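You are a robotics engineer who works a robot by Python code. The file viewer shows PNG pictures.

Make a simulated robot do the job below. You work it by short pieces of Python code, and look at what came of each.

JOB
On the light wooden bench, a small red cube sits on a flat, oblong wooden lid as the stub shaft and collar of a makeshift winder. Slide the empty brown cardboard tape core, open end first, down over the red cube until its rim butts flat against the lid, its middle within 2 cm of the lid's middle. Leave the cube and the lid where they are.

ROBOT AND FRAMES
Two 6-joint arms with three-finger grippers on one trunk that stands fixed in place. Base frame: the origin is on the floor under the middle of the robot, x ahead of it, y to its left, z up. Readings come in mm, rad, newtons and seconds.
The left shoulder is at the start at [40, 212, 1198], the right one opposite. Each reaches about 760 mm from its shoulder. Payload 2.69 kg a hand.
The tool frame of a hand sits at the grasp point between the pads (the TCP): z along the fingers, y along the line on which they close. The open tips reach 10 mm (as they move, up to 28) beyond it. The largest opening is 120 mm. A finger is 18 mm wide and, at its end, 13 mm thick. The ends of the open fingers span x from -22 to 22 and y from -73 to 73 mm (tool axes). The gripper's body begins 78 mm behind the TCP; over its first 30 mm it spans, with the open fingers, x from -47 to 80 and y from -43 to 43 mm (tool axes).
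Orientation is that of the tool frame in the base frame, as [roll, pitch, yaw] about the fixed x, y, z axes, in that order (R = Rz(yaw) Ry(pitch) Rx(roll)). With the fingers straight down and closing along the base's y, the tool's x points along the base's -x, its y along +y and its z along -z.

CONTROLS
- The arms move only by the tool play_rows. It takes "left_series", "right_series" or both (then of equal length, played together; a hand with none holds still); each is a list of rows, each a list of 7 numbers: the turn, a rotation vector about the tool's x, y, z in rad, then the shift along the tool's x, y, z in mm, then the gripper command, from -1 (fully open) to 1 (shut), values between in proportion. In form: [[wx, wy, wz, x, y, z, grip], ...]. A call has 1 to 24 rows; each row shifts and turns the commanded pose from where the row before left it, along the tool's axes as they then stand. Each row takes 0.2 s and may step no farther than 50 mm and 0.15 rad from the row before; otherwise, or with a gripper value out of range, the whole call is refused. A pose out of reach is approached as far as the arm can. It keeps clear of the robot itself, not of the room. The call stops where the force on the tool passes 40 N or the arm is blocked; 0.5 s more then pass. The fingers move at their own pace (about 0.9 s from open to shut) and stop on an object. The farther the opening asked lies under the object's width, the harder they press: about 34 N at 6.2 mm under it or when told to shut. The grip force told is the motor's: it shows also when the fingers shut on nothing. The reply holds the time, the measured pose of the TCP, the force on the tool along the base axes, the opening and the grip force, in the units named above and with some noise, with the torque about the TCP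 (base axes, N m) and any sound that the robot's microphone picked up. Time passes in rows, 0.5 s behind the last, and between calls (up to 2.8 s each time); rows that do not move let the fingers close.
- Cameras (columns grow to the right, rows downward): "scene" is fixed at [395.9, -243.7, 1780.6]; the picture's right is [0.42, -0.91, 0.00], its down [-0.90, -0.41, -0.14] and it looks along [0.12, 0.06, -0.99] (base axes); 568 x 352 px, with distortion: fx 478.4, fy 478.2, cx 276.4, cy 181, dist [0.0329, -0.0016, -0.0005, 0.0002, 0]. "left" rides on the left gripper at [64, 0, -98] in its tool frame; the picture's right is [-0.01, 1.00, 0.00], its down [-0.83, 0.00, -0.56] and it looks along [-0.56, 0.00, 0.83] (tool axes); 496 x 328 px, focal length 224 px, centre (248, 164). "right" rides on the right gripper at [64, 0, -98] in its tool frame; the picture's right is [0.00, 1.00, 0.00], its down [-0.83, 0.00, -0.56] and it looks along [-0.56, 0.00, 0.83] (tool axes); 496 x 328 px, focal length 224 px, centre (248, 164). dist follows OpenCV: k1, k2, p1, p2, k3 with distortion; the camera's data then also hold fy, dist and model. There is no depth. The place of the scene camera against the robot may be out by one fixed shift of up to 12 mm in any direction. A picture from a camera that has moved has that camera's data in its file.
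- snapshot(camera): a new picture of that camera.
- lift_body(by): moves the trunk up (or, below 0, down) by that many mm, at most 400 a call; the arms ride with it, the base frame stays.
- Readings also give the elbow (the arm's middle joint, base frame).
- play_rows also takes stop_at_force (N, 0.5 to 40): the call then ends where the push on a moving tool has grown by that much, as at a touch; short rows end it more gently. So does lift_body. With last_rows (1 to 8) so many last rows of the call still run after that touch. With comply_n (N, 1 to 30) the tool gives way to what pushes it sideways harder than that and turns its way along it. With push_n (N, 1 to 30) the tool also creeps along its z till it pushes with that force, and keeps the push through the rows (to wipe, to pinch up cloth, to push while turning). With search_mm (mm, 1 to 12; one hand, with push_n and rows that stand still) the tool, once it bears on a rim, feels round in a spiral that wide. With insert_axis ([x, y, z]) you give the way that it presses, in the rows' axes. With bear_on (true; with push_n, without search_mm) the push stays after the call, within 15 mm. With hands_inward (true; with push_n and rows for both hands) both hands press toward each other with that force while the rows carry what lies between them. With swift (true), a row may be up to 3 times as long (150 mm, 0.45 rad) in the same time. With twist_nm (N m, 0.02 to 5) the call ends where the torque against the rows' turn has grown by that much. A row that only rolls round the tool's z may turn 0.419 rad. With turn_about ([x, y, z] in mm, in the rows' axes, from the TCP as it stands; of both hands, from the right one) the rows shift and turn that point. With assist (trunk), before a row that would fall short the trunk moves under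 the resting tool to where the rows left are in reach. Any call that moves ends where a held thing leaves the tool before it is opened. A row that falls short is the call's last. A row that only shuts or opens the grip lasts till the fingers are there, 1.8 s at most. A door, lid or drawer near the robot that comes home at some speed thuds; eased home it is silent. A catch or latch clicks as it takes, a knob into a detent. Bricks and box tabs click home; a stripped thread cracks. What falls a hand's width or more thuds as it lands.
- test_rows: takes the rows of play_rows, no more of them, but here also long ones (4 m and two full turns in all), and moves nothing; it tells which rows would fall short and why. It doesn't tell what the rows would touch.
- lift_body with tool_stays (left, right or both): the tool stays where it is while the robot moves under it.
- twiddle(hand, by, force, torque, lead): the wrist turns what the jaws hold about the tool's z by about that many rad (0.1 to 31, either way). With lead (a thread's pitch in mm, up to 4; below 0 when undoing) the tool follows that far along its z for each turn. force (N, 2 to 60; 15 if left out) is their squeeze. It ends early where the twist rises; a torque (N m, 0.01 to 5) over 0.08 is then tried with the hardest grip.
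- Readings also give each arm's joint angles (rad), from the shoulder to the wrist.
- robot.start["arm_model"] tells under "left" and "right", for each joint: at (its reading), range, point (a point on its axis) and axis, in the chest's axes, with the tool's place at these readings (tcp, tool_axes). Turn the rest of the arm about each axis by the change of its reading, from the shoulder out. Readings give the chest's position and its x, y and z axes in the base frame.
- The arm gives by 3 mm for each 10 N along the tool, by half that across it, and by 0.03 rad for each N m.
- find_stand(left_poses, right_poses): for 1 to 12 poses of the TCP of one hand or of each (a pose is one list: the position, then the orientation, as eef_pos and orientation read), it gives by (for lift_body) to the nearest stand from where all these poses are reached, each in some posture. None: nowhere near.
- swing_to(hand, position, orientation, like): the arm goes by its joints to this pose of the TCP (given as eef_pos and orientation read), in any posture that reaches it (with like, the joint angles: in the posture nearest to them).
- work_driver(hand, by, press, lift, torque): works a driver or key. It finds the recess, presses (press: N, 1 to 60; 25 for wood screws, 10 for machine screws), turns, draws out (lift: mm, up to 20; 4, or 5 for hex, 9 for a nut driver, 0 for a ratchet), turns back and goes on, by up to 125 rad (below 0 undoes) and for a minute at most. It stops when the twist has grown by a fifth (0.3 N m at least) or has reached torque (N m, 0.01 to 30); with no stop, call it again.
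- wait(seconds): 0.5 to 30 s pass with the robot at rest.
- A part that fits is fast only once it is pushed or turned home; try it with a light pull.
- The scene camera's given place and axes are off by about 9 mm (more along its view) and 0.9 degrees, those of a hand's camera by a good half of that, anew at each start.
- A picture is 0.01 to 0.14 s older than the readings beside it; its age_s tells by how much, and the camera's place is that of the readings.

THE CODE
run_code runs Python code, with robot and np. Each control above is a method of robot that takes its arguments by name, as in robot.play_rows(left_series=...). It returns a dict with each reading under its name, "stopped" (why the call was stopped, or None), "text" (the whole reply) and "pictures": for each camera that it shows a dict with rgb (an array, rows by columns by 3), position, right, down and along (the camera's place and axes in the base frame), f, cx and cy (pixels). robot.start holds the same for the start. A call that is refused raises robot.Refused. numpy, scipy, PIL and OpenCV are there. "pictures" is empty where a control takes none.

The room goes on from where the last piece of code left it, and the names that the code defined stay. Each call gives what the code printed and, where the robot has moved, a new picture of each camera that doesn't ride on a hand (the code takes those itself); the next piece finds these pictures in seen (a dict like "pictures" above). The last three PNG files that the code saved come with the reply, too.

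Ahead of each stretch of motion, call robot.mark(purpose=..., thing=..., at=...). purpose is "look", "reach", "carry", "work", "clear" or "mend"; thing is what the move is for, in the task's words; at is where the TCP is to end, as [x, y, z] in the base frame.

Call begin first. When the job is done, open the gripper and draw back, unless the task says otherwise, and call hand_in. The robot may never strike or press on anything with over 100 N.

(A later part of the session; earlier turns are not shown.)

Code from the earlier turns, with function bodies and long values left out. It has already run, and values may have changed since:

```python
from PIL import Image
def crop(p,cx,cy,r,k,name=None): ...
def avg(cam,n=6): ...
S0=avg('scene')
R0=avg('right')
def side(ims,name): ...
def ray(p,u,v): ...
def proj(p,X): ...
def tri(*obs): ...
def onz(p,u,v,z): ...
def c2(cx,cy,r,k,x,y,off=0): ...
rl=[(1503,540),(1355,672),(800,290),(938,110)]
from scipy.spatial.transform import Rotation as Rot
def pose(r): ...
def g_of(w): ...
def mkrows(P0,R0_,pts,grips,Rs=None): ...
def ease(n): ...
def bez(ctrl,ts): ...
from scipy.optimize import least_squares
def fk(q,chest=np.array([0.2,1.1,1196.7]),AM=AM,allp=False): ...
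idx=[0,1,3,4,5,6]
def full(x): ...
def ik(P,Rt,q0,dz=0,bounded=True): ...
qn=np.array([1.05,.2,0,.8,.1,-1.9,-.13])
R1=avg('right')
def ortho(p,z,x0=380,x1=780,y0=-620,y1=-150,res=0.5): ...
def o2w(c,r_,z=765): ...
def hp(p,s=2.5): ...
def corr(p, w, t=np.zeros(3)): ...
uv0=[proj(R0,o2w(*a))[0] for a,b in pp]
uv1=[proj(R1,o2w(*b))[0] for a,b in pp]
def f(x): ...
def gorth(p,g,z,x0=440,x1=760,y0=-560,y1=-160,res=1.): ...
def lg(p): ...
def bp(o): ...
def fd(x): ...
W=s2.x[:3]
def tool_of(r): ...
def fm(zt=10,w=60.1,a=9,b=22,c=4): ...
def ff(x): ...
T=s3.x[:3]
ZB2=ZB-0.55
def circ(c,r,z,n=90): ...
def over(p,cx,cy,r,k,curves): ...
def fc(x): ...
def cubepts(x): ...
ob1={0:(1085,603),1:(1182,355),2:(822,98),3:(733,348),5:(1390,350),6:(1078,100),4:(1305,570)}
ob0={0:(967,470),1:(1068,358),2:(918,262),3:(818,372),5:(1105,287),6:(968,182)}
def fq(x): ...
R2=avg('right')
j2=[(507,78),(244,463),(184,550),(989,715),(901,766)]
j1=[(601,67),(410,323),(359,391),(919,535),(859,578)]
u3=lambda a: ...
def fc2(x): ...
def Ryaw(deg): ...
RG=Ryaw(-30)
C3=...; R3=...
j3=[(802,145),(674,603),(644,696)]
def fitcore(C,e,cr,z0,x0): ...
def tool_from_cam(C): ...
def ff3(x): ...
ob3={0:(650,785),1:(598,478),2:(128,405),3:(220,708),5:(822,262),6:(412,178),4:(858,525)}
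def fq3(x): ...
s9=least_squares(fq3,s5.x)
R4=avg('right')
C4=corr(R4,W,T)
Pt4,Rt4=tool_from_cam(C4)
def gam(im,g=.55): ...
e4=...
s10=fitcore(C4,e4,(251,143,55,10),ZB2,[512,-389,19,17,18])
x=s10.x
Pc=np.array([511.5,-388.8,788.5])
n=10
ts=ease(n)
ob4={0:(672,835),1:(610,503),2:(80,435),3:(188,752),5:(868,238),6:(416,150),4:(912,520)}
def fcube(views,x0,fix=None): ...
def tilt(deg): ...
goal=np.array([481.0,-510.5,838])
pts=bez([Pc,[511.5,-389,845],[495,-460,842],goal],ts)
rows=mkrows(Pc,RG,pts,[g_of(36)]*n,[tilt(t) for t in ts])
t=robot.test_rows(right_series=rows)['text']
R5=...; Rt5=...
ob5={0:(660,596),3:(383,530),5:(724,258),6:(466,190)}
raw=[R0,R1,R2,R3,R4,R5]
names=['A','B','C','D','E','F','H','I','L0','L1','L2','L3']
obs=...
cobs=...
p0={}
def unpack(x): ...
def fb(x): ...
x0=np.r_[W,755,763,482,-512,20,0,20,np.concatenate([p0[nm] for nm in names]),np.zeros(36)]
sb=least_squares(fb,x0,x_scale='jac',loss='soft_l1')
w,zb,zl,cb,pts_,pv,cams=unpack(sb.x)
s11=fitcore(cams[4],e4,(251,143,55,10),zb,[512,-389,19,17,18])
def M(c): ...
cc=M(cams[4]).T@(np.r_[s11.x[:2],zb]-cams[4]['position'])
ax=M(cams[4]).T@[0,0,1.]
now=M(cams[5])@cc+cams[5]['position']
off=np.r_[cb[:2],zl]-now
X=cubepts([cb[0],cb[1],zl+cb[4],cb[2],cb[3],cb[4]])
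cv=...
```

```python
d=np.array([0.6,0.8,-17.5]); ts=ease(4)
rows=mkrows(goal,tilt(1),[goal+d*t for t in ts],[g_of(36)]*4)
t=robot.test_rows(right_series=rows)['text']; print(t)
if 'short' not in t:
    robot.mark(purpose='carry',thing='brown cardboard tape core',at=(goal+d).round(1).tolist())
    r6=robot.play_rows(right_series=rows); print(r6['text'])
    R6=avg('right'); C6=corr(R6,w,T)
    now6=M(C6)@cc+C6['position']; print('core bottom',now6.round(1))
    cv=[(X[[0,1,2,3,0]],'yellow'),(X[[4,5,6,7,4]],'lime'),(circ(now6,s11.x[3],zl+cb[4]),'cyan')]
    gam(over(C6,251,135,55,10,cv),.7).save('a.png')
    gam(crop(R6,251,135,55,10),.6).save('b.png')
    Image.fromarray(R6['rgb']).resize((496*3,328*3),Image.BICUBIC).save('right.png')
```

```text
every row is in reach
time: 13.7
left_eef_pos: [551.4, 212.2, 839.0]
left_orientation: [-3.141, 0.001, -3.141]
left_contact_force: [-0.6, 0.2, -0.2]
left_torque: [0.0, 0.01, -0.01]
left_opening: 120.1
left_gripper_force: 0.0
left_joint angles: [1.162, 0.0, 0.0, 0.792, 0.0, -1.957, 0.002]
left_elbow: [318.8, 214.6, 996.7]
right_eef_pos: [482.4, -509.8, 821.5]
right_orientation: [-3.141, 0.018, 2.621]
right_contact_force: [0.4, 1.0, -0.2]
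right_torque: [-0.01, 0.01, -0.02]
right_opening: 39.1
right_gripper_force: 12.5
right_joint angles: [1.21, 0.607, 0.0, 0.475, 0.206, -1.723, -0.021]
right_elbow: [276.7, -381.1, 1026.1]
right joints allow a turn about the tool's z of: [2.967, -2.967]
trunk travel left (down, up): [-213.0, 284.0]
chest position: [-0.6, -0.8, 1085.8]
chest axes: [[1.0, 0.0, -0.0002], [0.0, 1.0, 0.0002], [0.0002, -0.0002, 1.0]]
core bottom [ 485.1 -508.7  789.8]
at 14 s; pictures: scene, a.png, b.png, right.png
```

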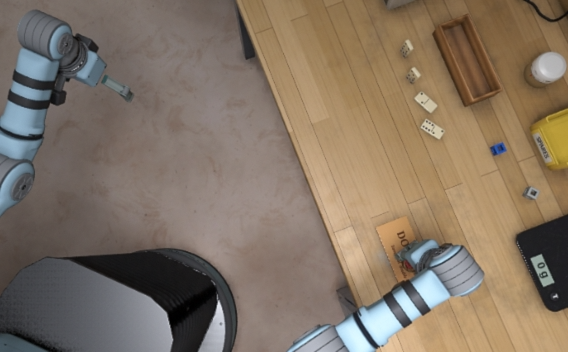

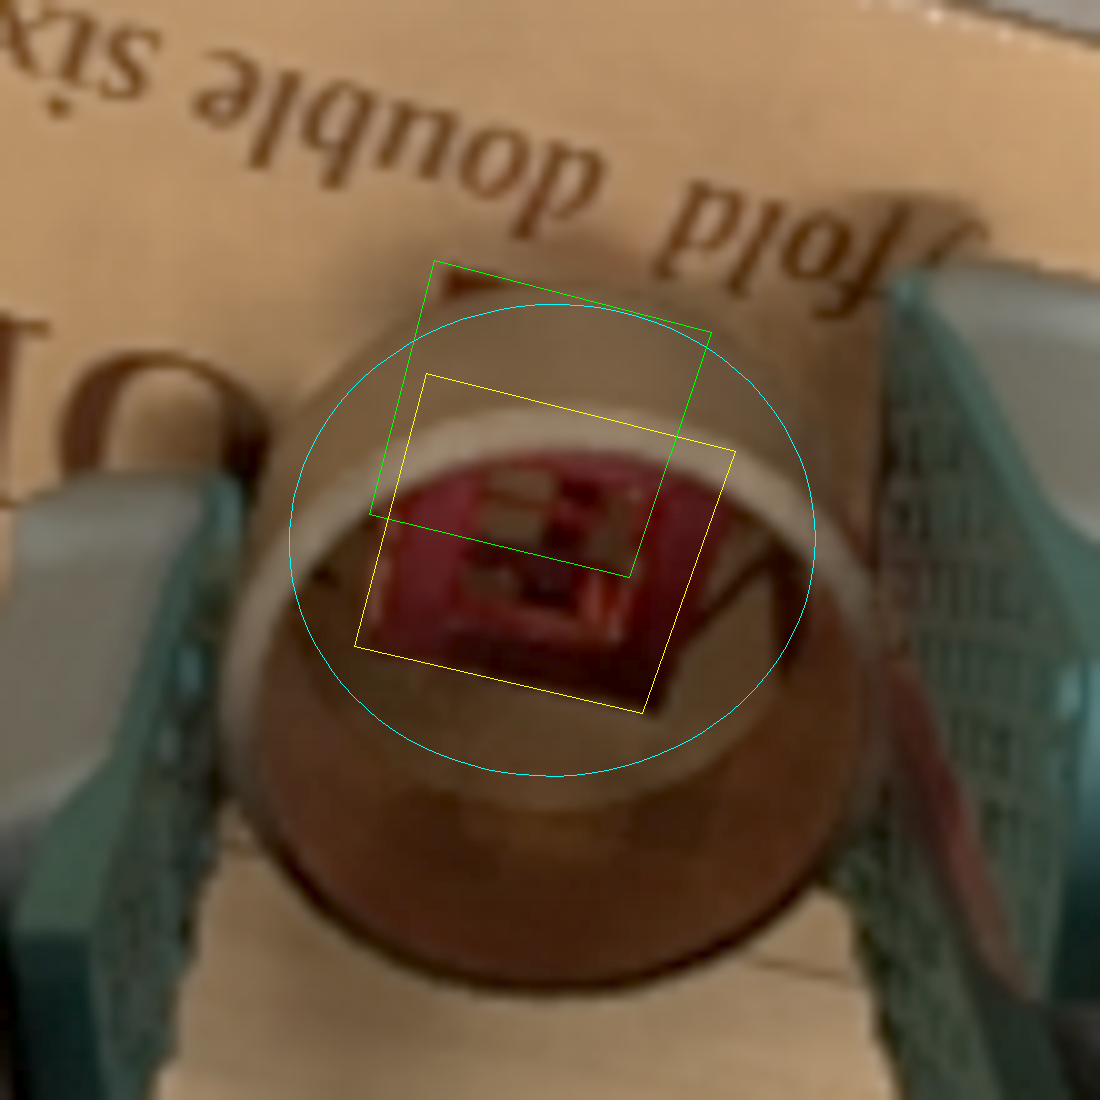

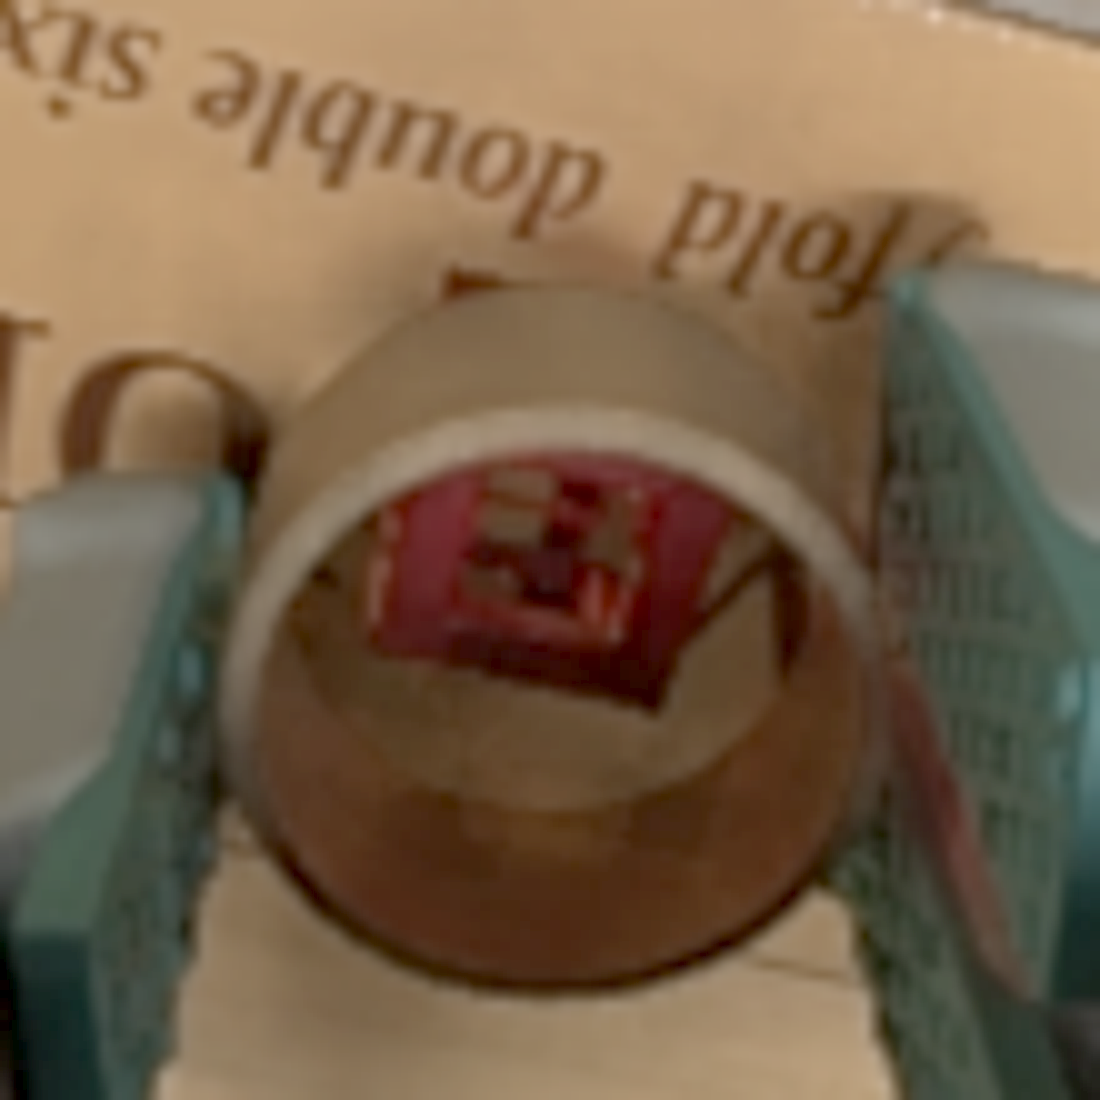

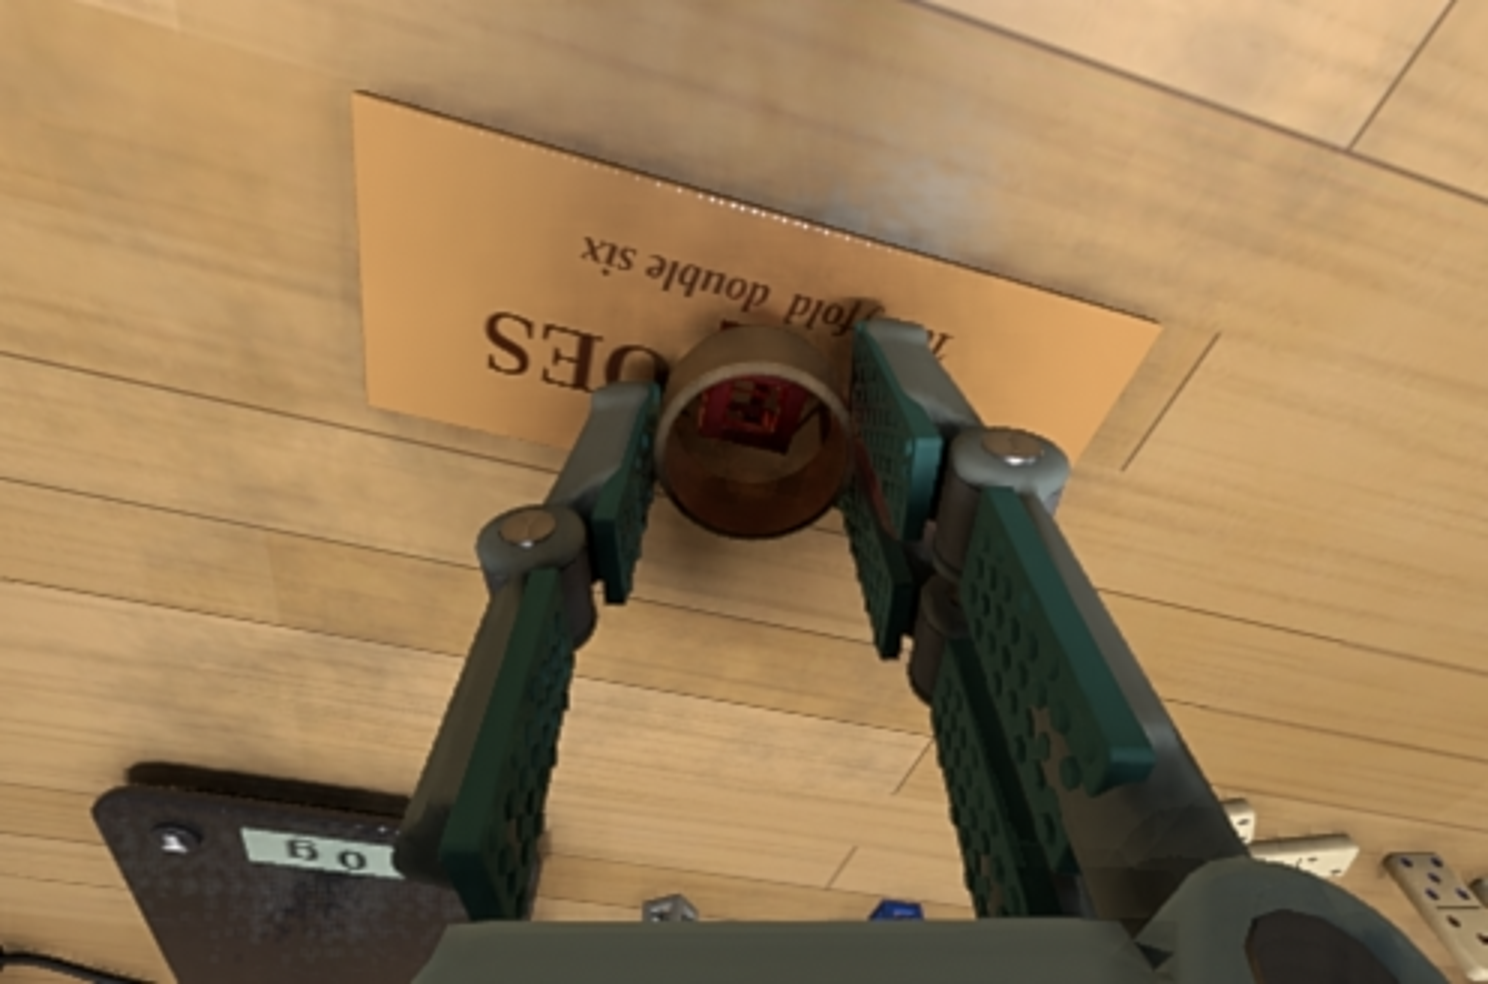

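```python
robot.mark(purpose='work',thing='brown cardboard tape core over the red cube',at=[482,-510,797])
r7=robot.lift_body(by=-27,stop_at_force=3); print(r7['text'])
R7=avg('right'); C7=corr(R7,w,T)
now7=M(C7)@cc+C7['position']; print('core bottom',now7.round(1),'lid',zl)
gam(crop(R7,251,140,55,10),.6).save('b.png')
Image.fromarray(R7['rgb']).resize((496*3,328*3),Image.BICUBIC).save('right.png')
```

```text
time: 16.1
left_eef_pos: [551.5, 211.2, 815.6]
left_orientation: [-3.141, 0.001, -3.141]
left_contact_force: [-0.1, 0.0, -0.8]
left_torque: [-0.01, 0.03, 0.02]
left_opening: 120.1
left_gripper_force: 0.2
left_joint angles: [1.164, 0.0, 0.0, 0.792, 0.0, -1.957, 0.002]
left_elbow: [320.4, 211.1, 970.7]
right_eef_pos: [481.4, -508.2, 797.5]
right_orientation: [3.141, 0.018, 2.621]
right_contact_force: [-0.2, -0.2, 0.7]
right_torque: [0.01, 0.0, 0.0]
right_opening: 38.8
right_gripper_force: 12.7
right_joint angles: [1.215, 0.607, 0.0, 0.471, 0.204, -1.724, -0.021]
right_elbow: [272.9, -378.2, 1004.4]
trunk travel left (down, up): [-191.0, 307.0]
chest position: [0.1, -0.8, 1062.4]
chest axes: [[1.0, 0.0, -0.0003], [0.0, 1.0, 0.0003], [0.0003, -0.0003, 1.0]]
stopped: the force on the tool changed by as much as was asked; the commanded pose is now the measured one
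core bottom [ 484.2 -509.3  766.3] lid 766.1527348883454
at 16 s; pictures: scene, b.png, right.png
```

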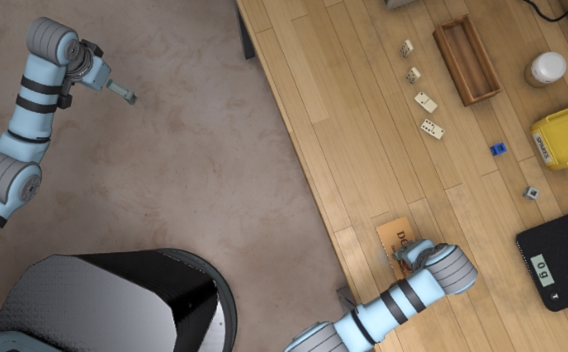

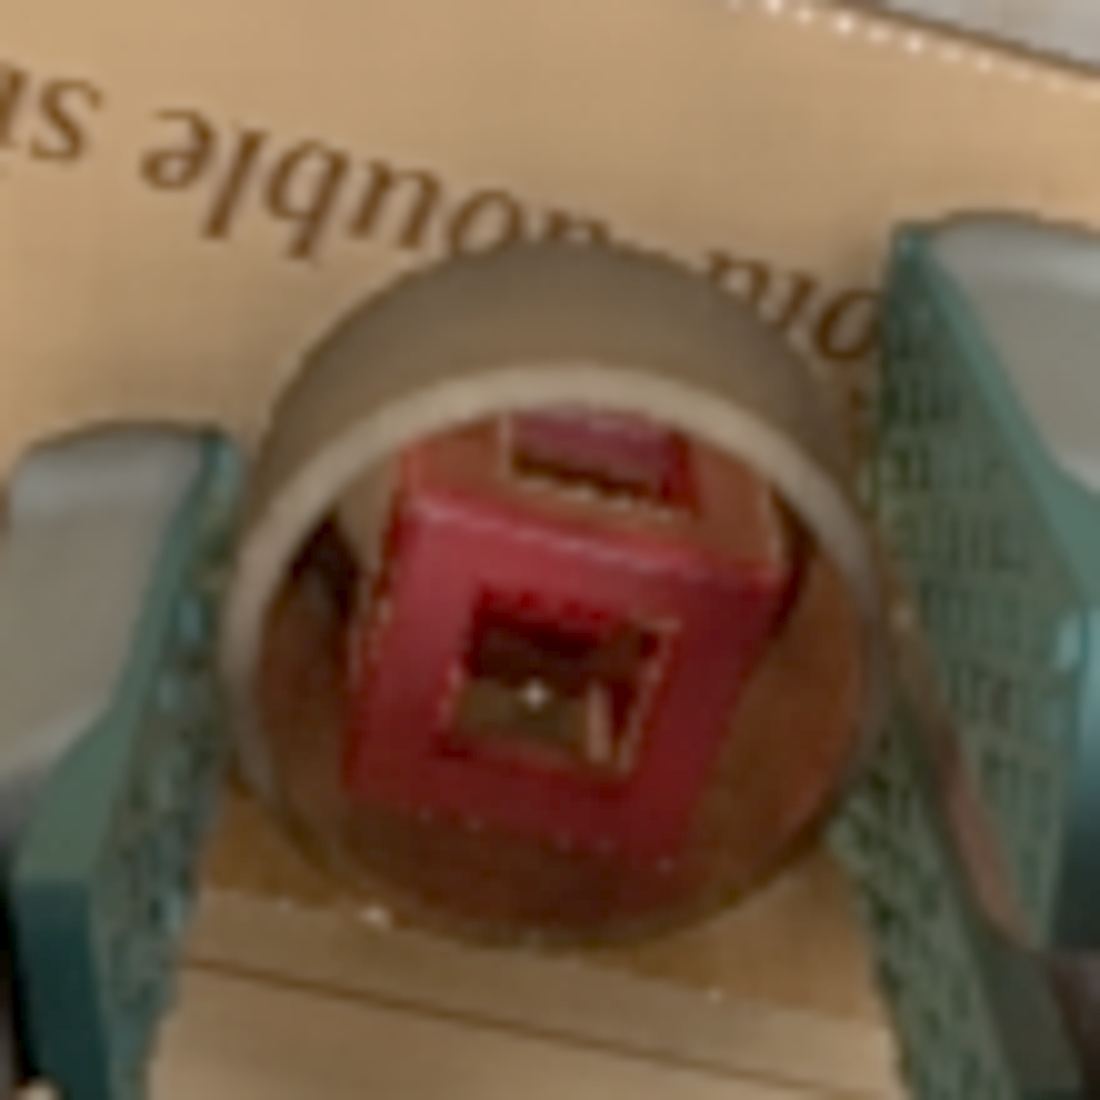

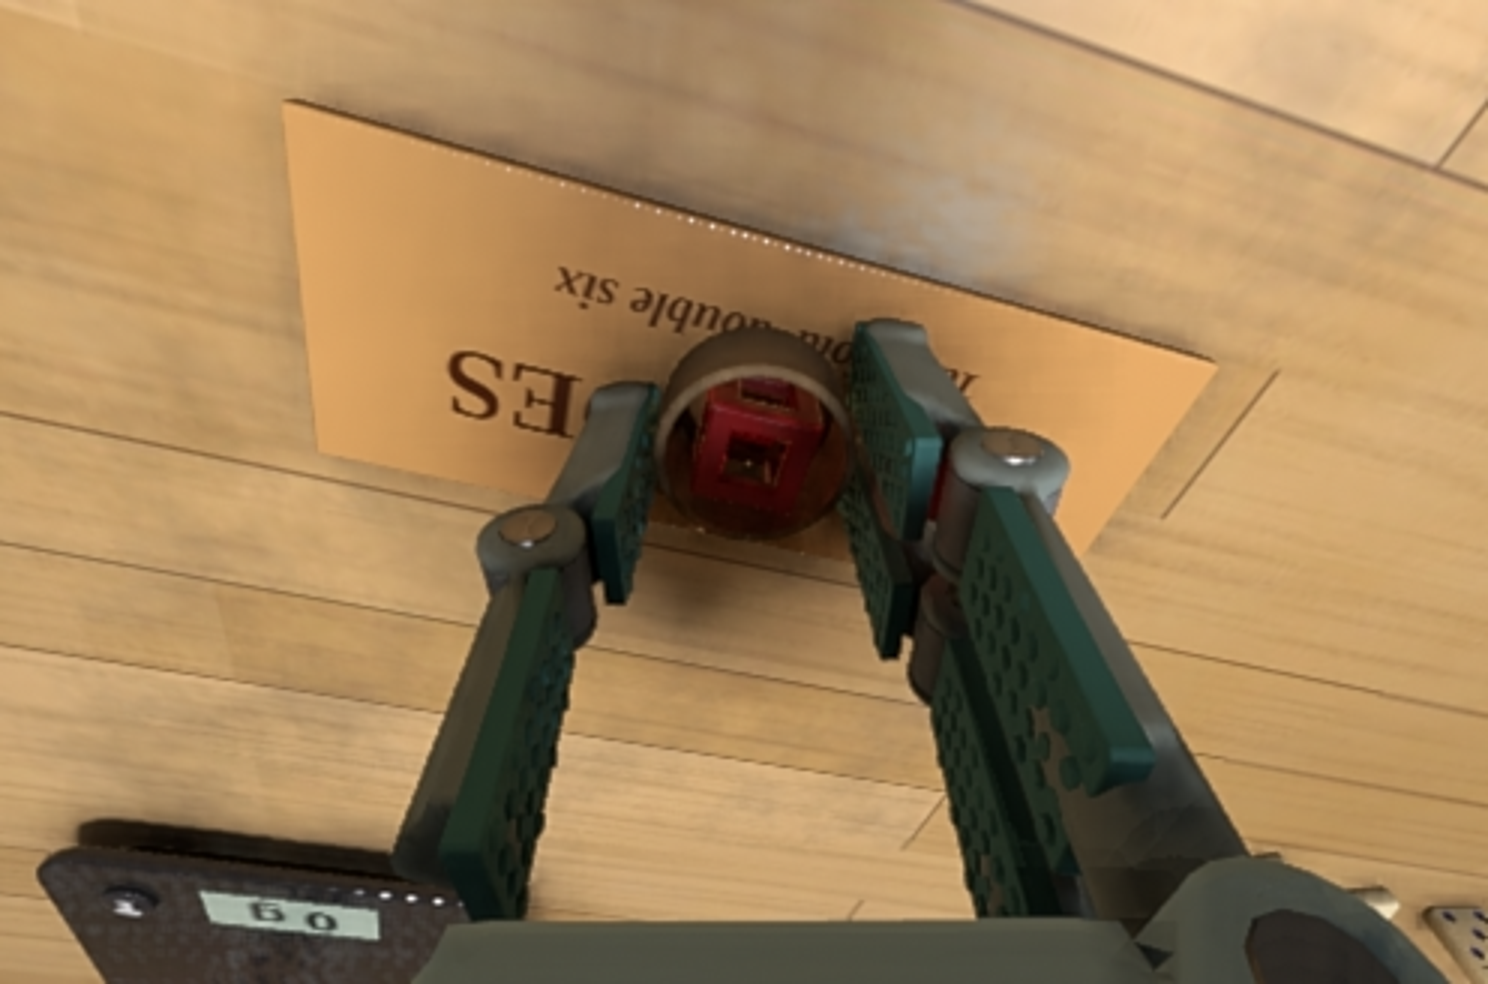

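```python
P7,Rm7=pose(r7)
end=P7+np.array([-4,3,88]); ts=ease(6)
pts=[P7,P7]+bez([P7,P7+[0,0,50],end],ts)
grips=[g_of(48),g_of(62)]+[g_of(v) for v in (72,86,102,120,120,120)]
rows=mkrows(P7,Rm7,pts,grips)
t=robot.test_rows(right_series=rows)['text']; print(t)
if 'short' not in t:
    robot.mark(purpose='clear',thing='brown cardboard tape core',at=end.round(1).tolist())
    r8=robot.play_rows(right_series=rows); print(r8['text'])
    R8=avg('right'); C8=corr(R8,w,T); S8=avg('scene')
    Image.fromarray(R8['rgb']).resize((496*3,328*3),Image.BICUBIC).save('right.png')
    gam(crop(R8,251,110,45,12),.7).save('b.png')
    side([Image.fromarray(S0['rgb']).resize((852,528),Image.BICUBIC),Image.fromarray(S8['rgb']).resize((852,528),Image.BICUBIC)],'a.png')
```

```text
every row is in reach
time: 18.5
left_eef_pos: [551.4, 211.3, 815.3]
left_orientation: [-3.141, 0.001, 3.141]
left_contact_force: [-0.3, 0.8, -0.6]
left_torque: [-0.02, 0.01, -0.01]
left_opening: 120.1
left_gripper_force: 0.1
left_joint angles: [1.164, 0.0, 0.0, 0.791, 0.0, -1.957, 0.002]
left_elbow: [320.4, 211.1, 970.7]
right_eef_pos: [478.2, -506.3, 885.7]
right_orientation: [3.141, 0.021, 2.622]
right_contact_force: [0.6, -0.2, 0.5]
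right_torque: [-0.05, 0.0, -0.01]
right_opening: 120.0
right_gripper_force: 0.1
right_joint angles: [1.347, 0.616, 0.0, 0.599, 0.141, -1.96, -0.026]
right_elbow: [276.8, -381.1, 1041.6]
right joints allow a turn about the tool's z of: [2.967, -2.967]
trunk travel left (down, up): [-191.0, 307.0]
chest position: [0.1, -0.6, 1062.5]
chest axes: [[1.0, 0.0, -0.0003], [0.0, 1.0, 0.0001], [0.0003, -0.0001, 1.0]]
at 18 s; pictures: scene, right.png, b.png, a.png
```

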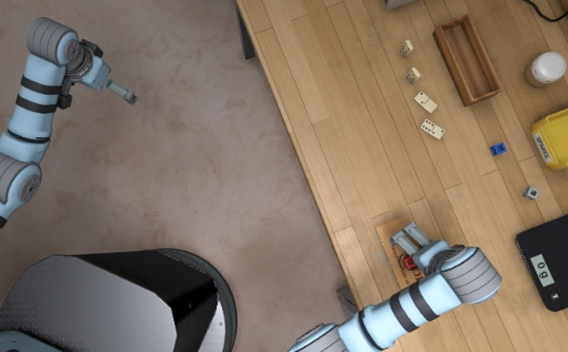

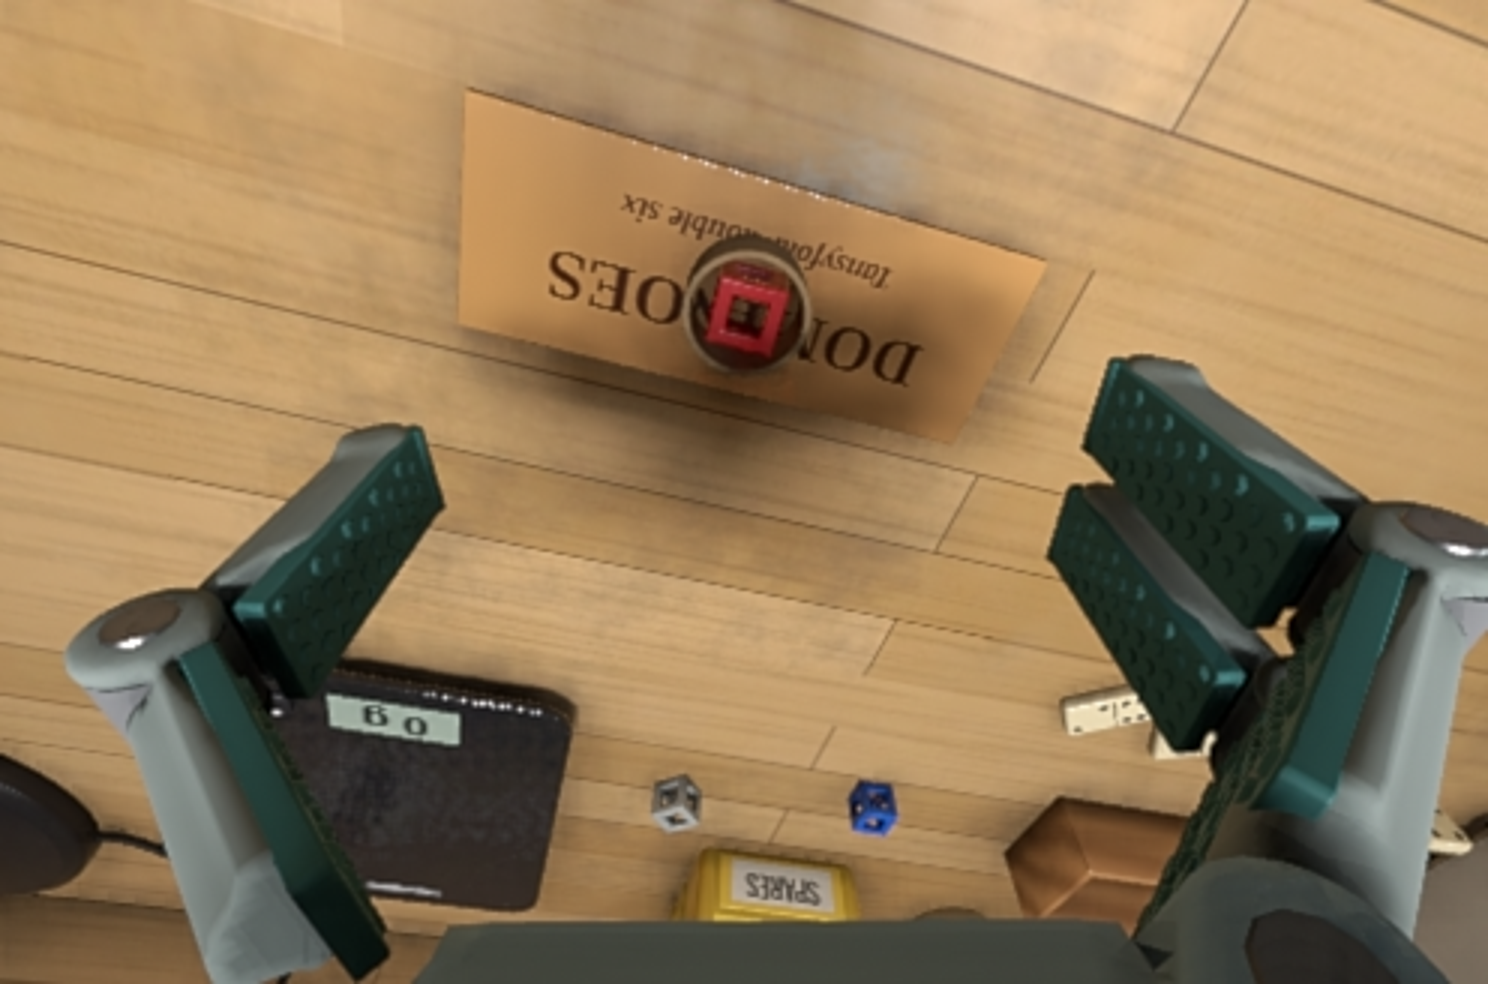

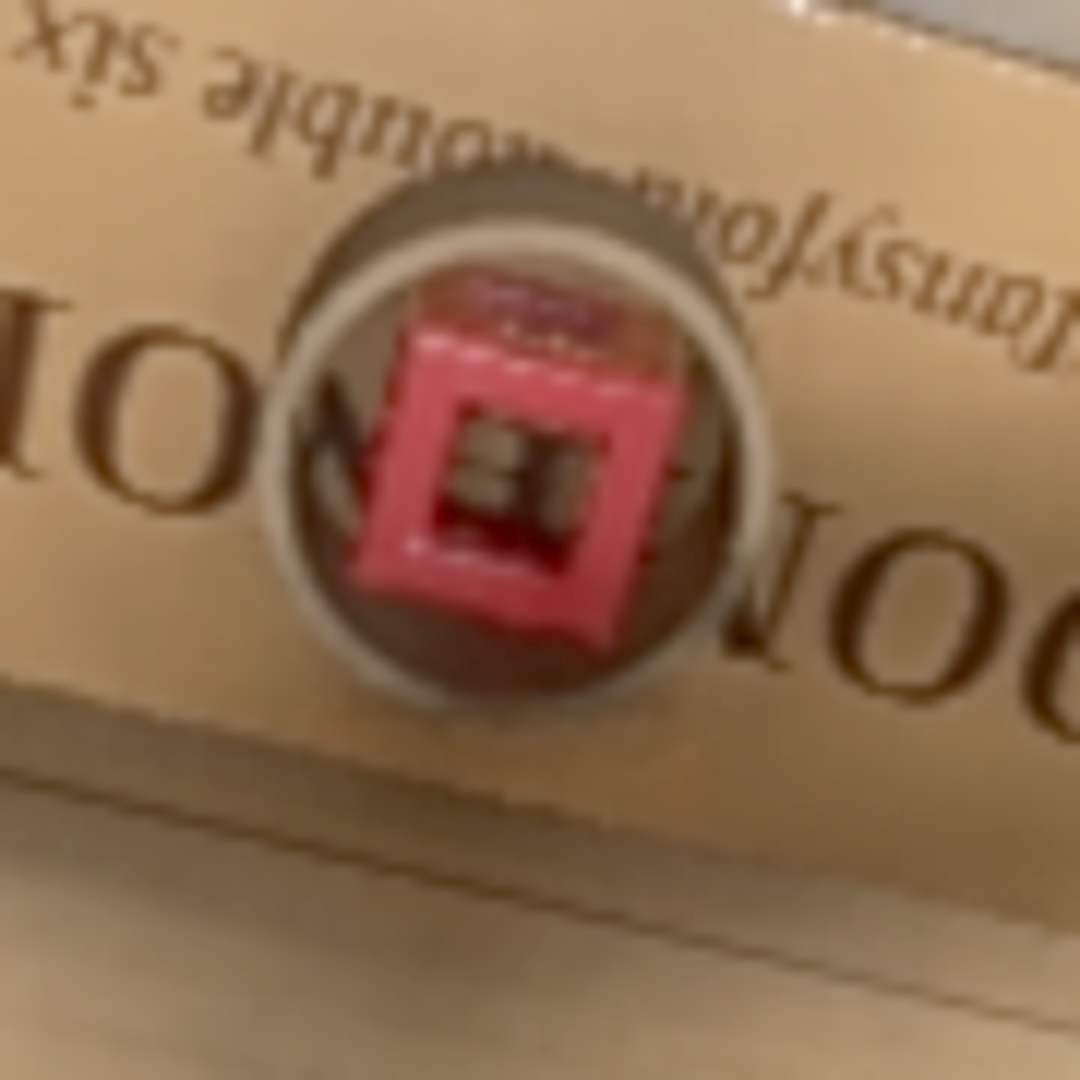

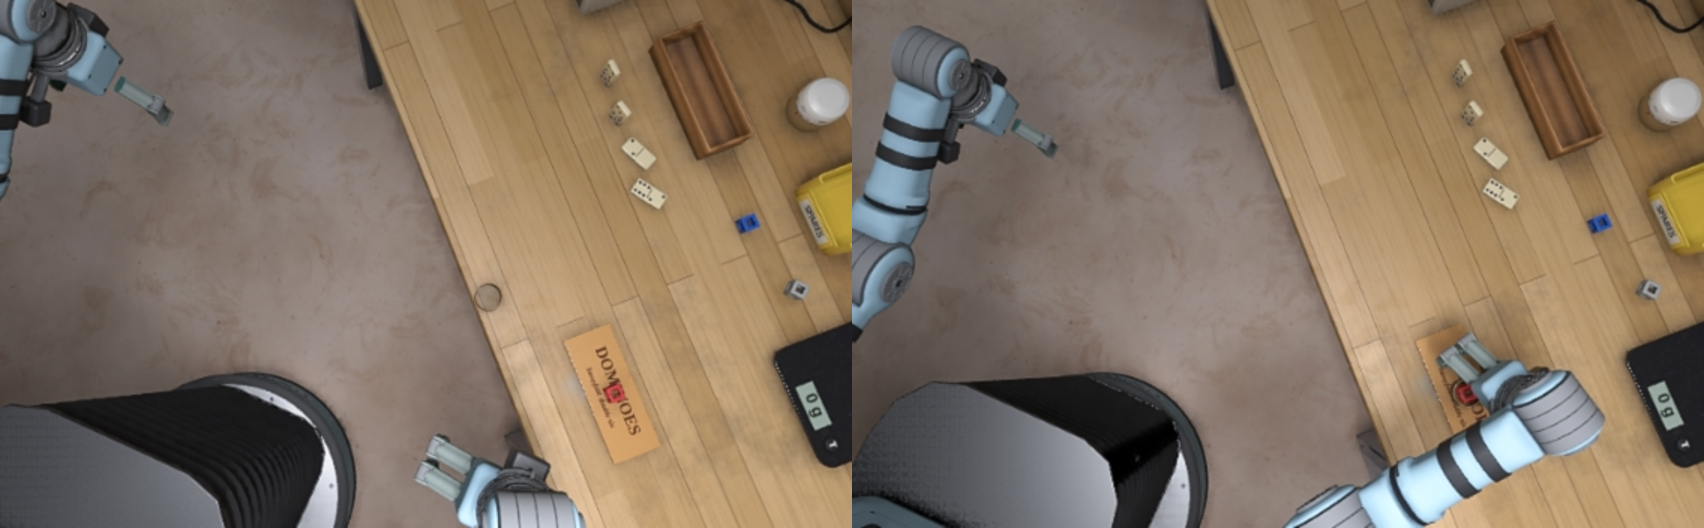

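```python
Lc=np.array([onz(C8,*u3(a),zl) for a in [(1047,261),(953,443),(459,322),(467,89)]])
print('lid corners now',Lc[:,:2].round(1).tolist(),'middle',Lc.mean(0).round(1))
print('before',[pts_[k][:2].round(1).tolist() for k in ('L0','L1','L2','L3')])
e8={'bo':[(520,162),(390,200),(300,290),(650,200),(730,290)],'to':[(520,220),(380,260),(258,460),(660,265),(775,480),(500,718)],'ti':[(520,255),(290,470),(742,480),(500,692),(350,630),(660,635)]}
s=fitcore(C8,e8,(251,110,45,12),zl,[484,-509,19,17,18]); print('core',s.x.round(1),'res',np.abs(s.fun).max().round(1),'off lid middle',np.linalg.norm(s.x[:2]-Lc.mean(0)[:2]).round(1))
ct=np.mean([onz(C8,*c2(251,110,45,12,*a),zl+cb[4]) for a in [(412,320),(688,382),(612,648),(348,575)]],0); print('cube now',ct.round(1),'before',cb[:2].round(1))
```

```text
lid corners now [[520.2, -421.5], [569.4, -470.1], [443.4, -597.1], [394.6, -548.4]] middle [ 481.9 -509.3  766.2]
before [[522.3, -420.4], [571.4, -468.7], [445.7, -597.4], [396.6, -548.3]]
core [ 483.5 -510.2   19.6   17.2   16.3] res 0.4 off lid middle 1.9
cube now [ 482.5 -509.7  785.8] before [ 484.4 -509.3]
at 18 s; pictures: none, as the robot has not moved
```

Request:
hand_in()

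```text
Handed in.
```

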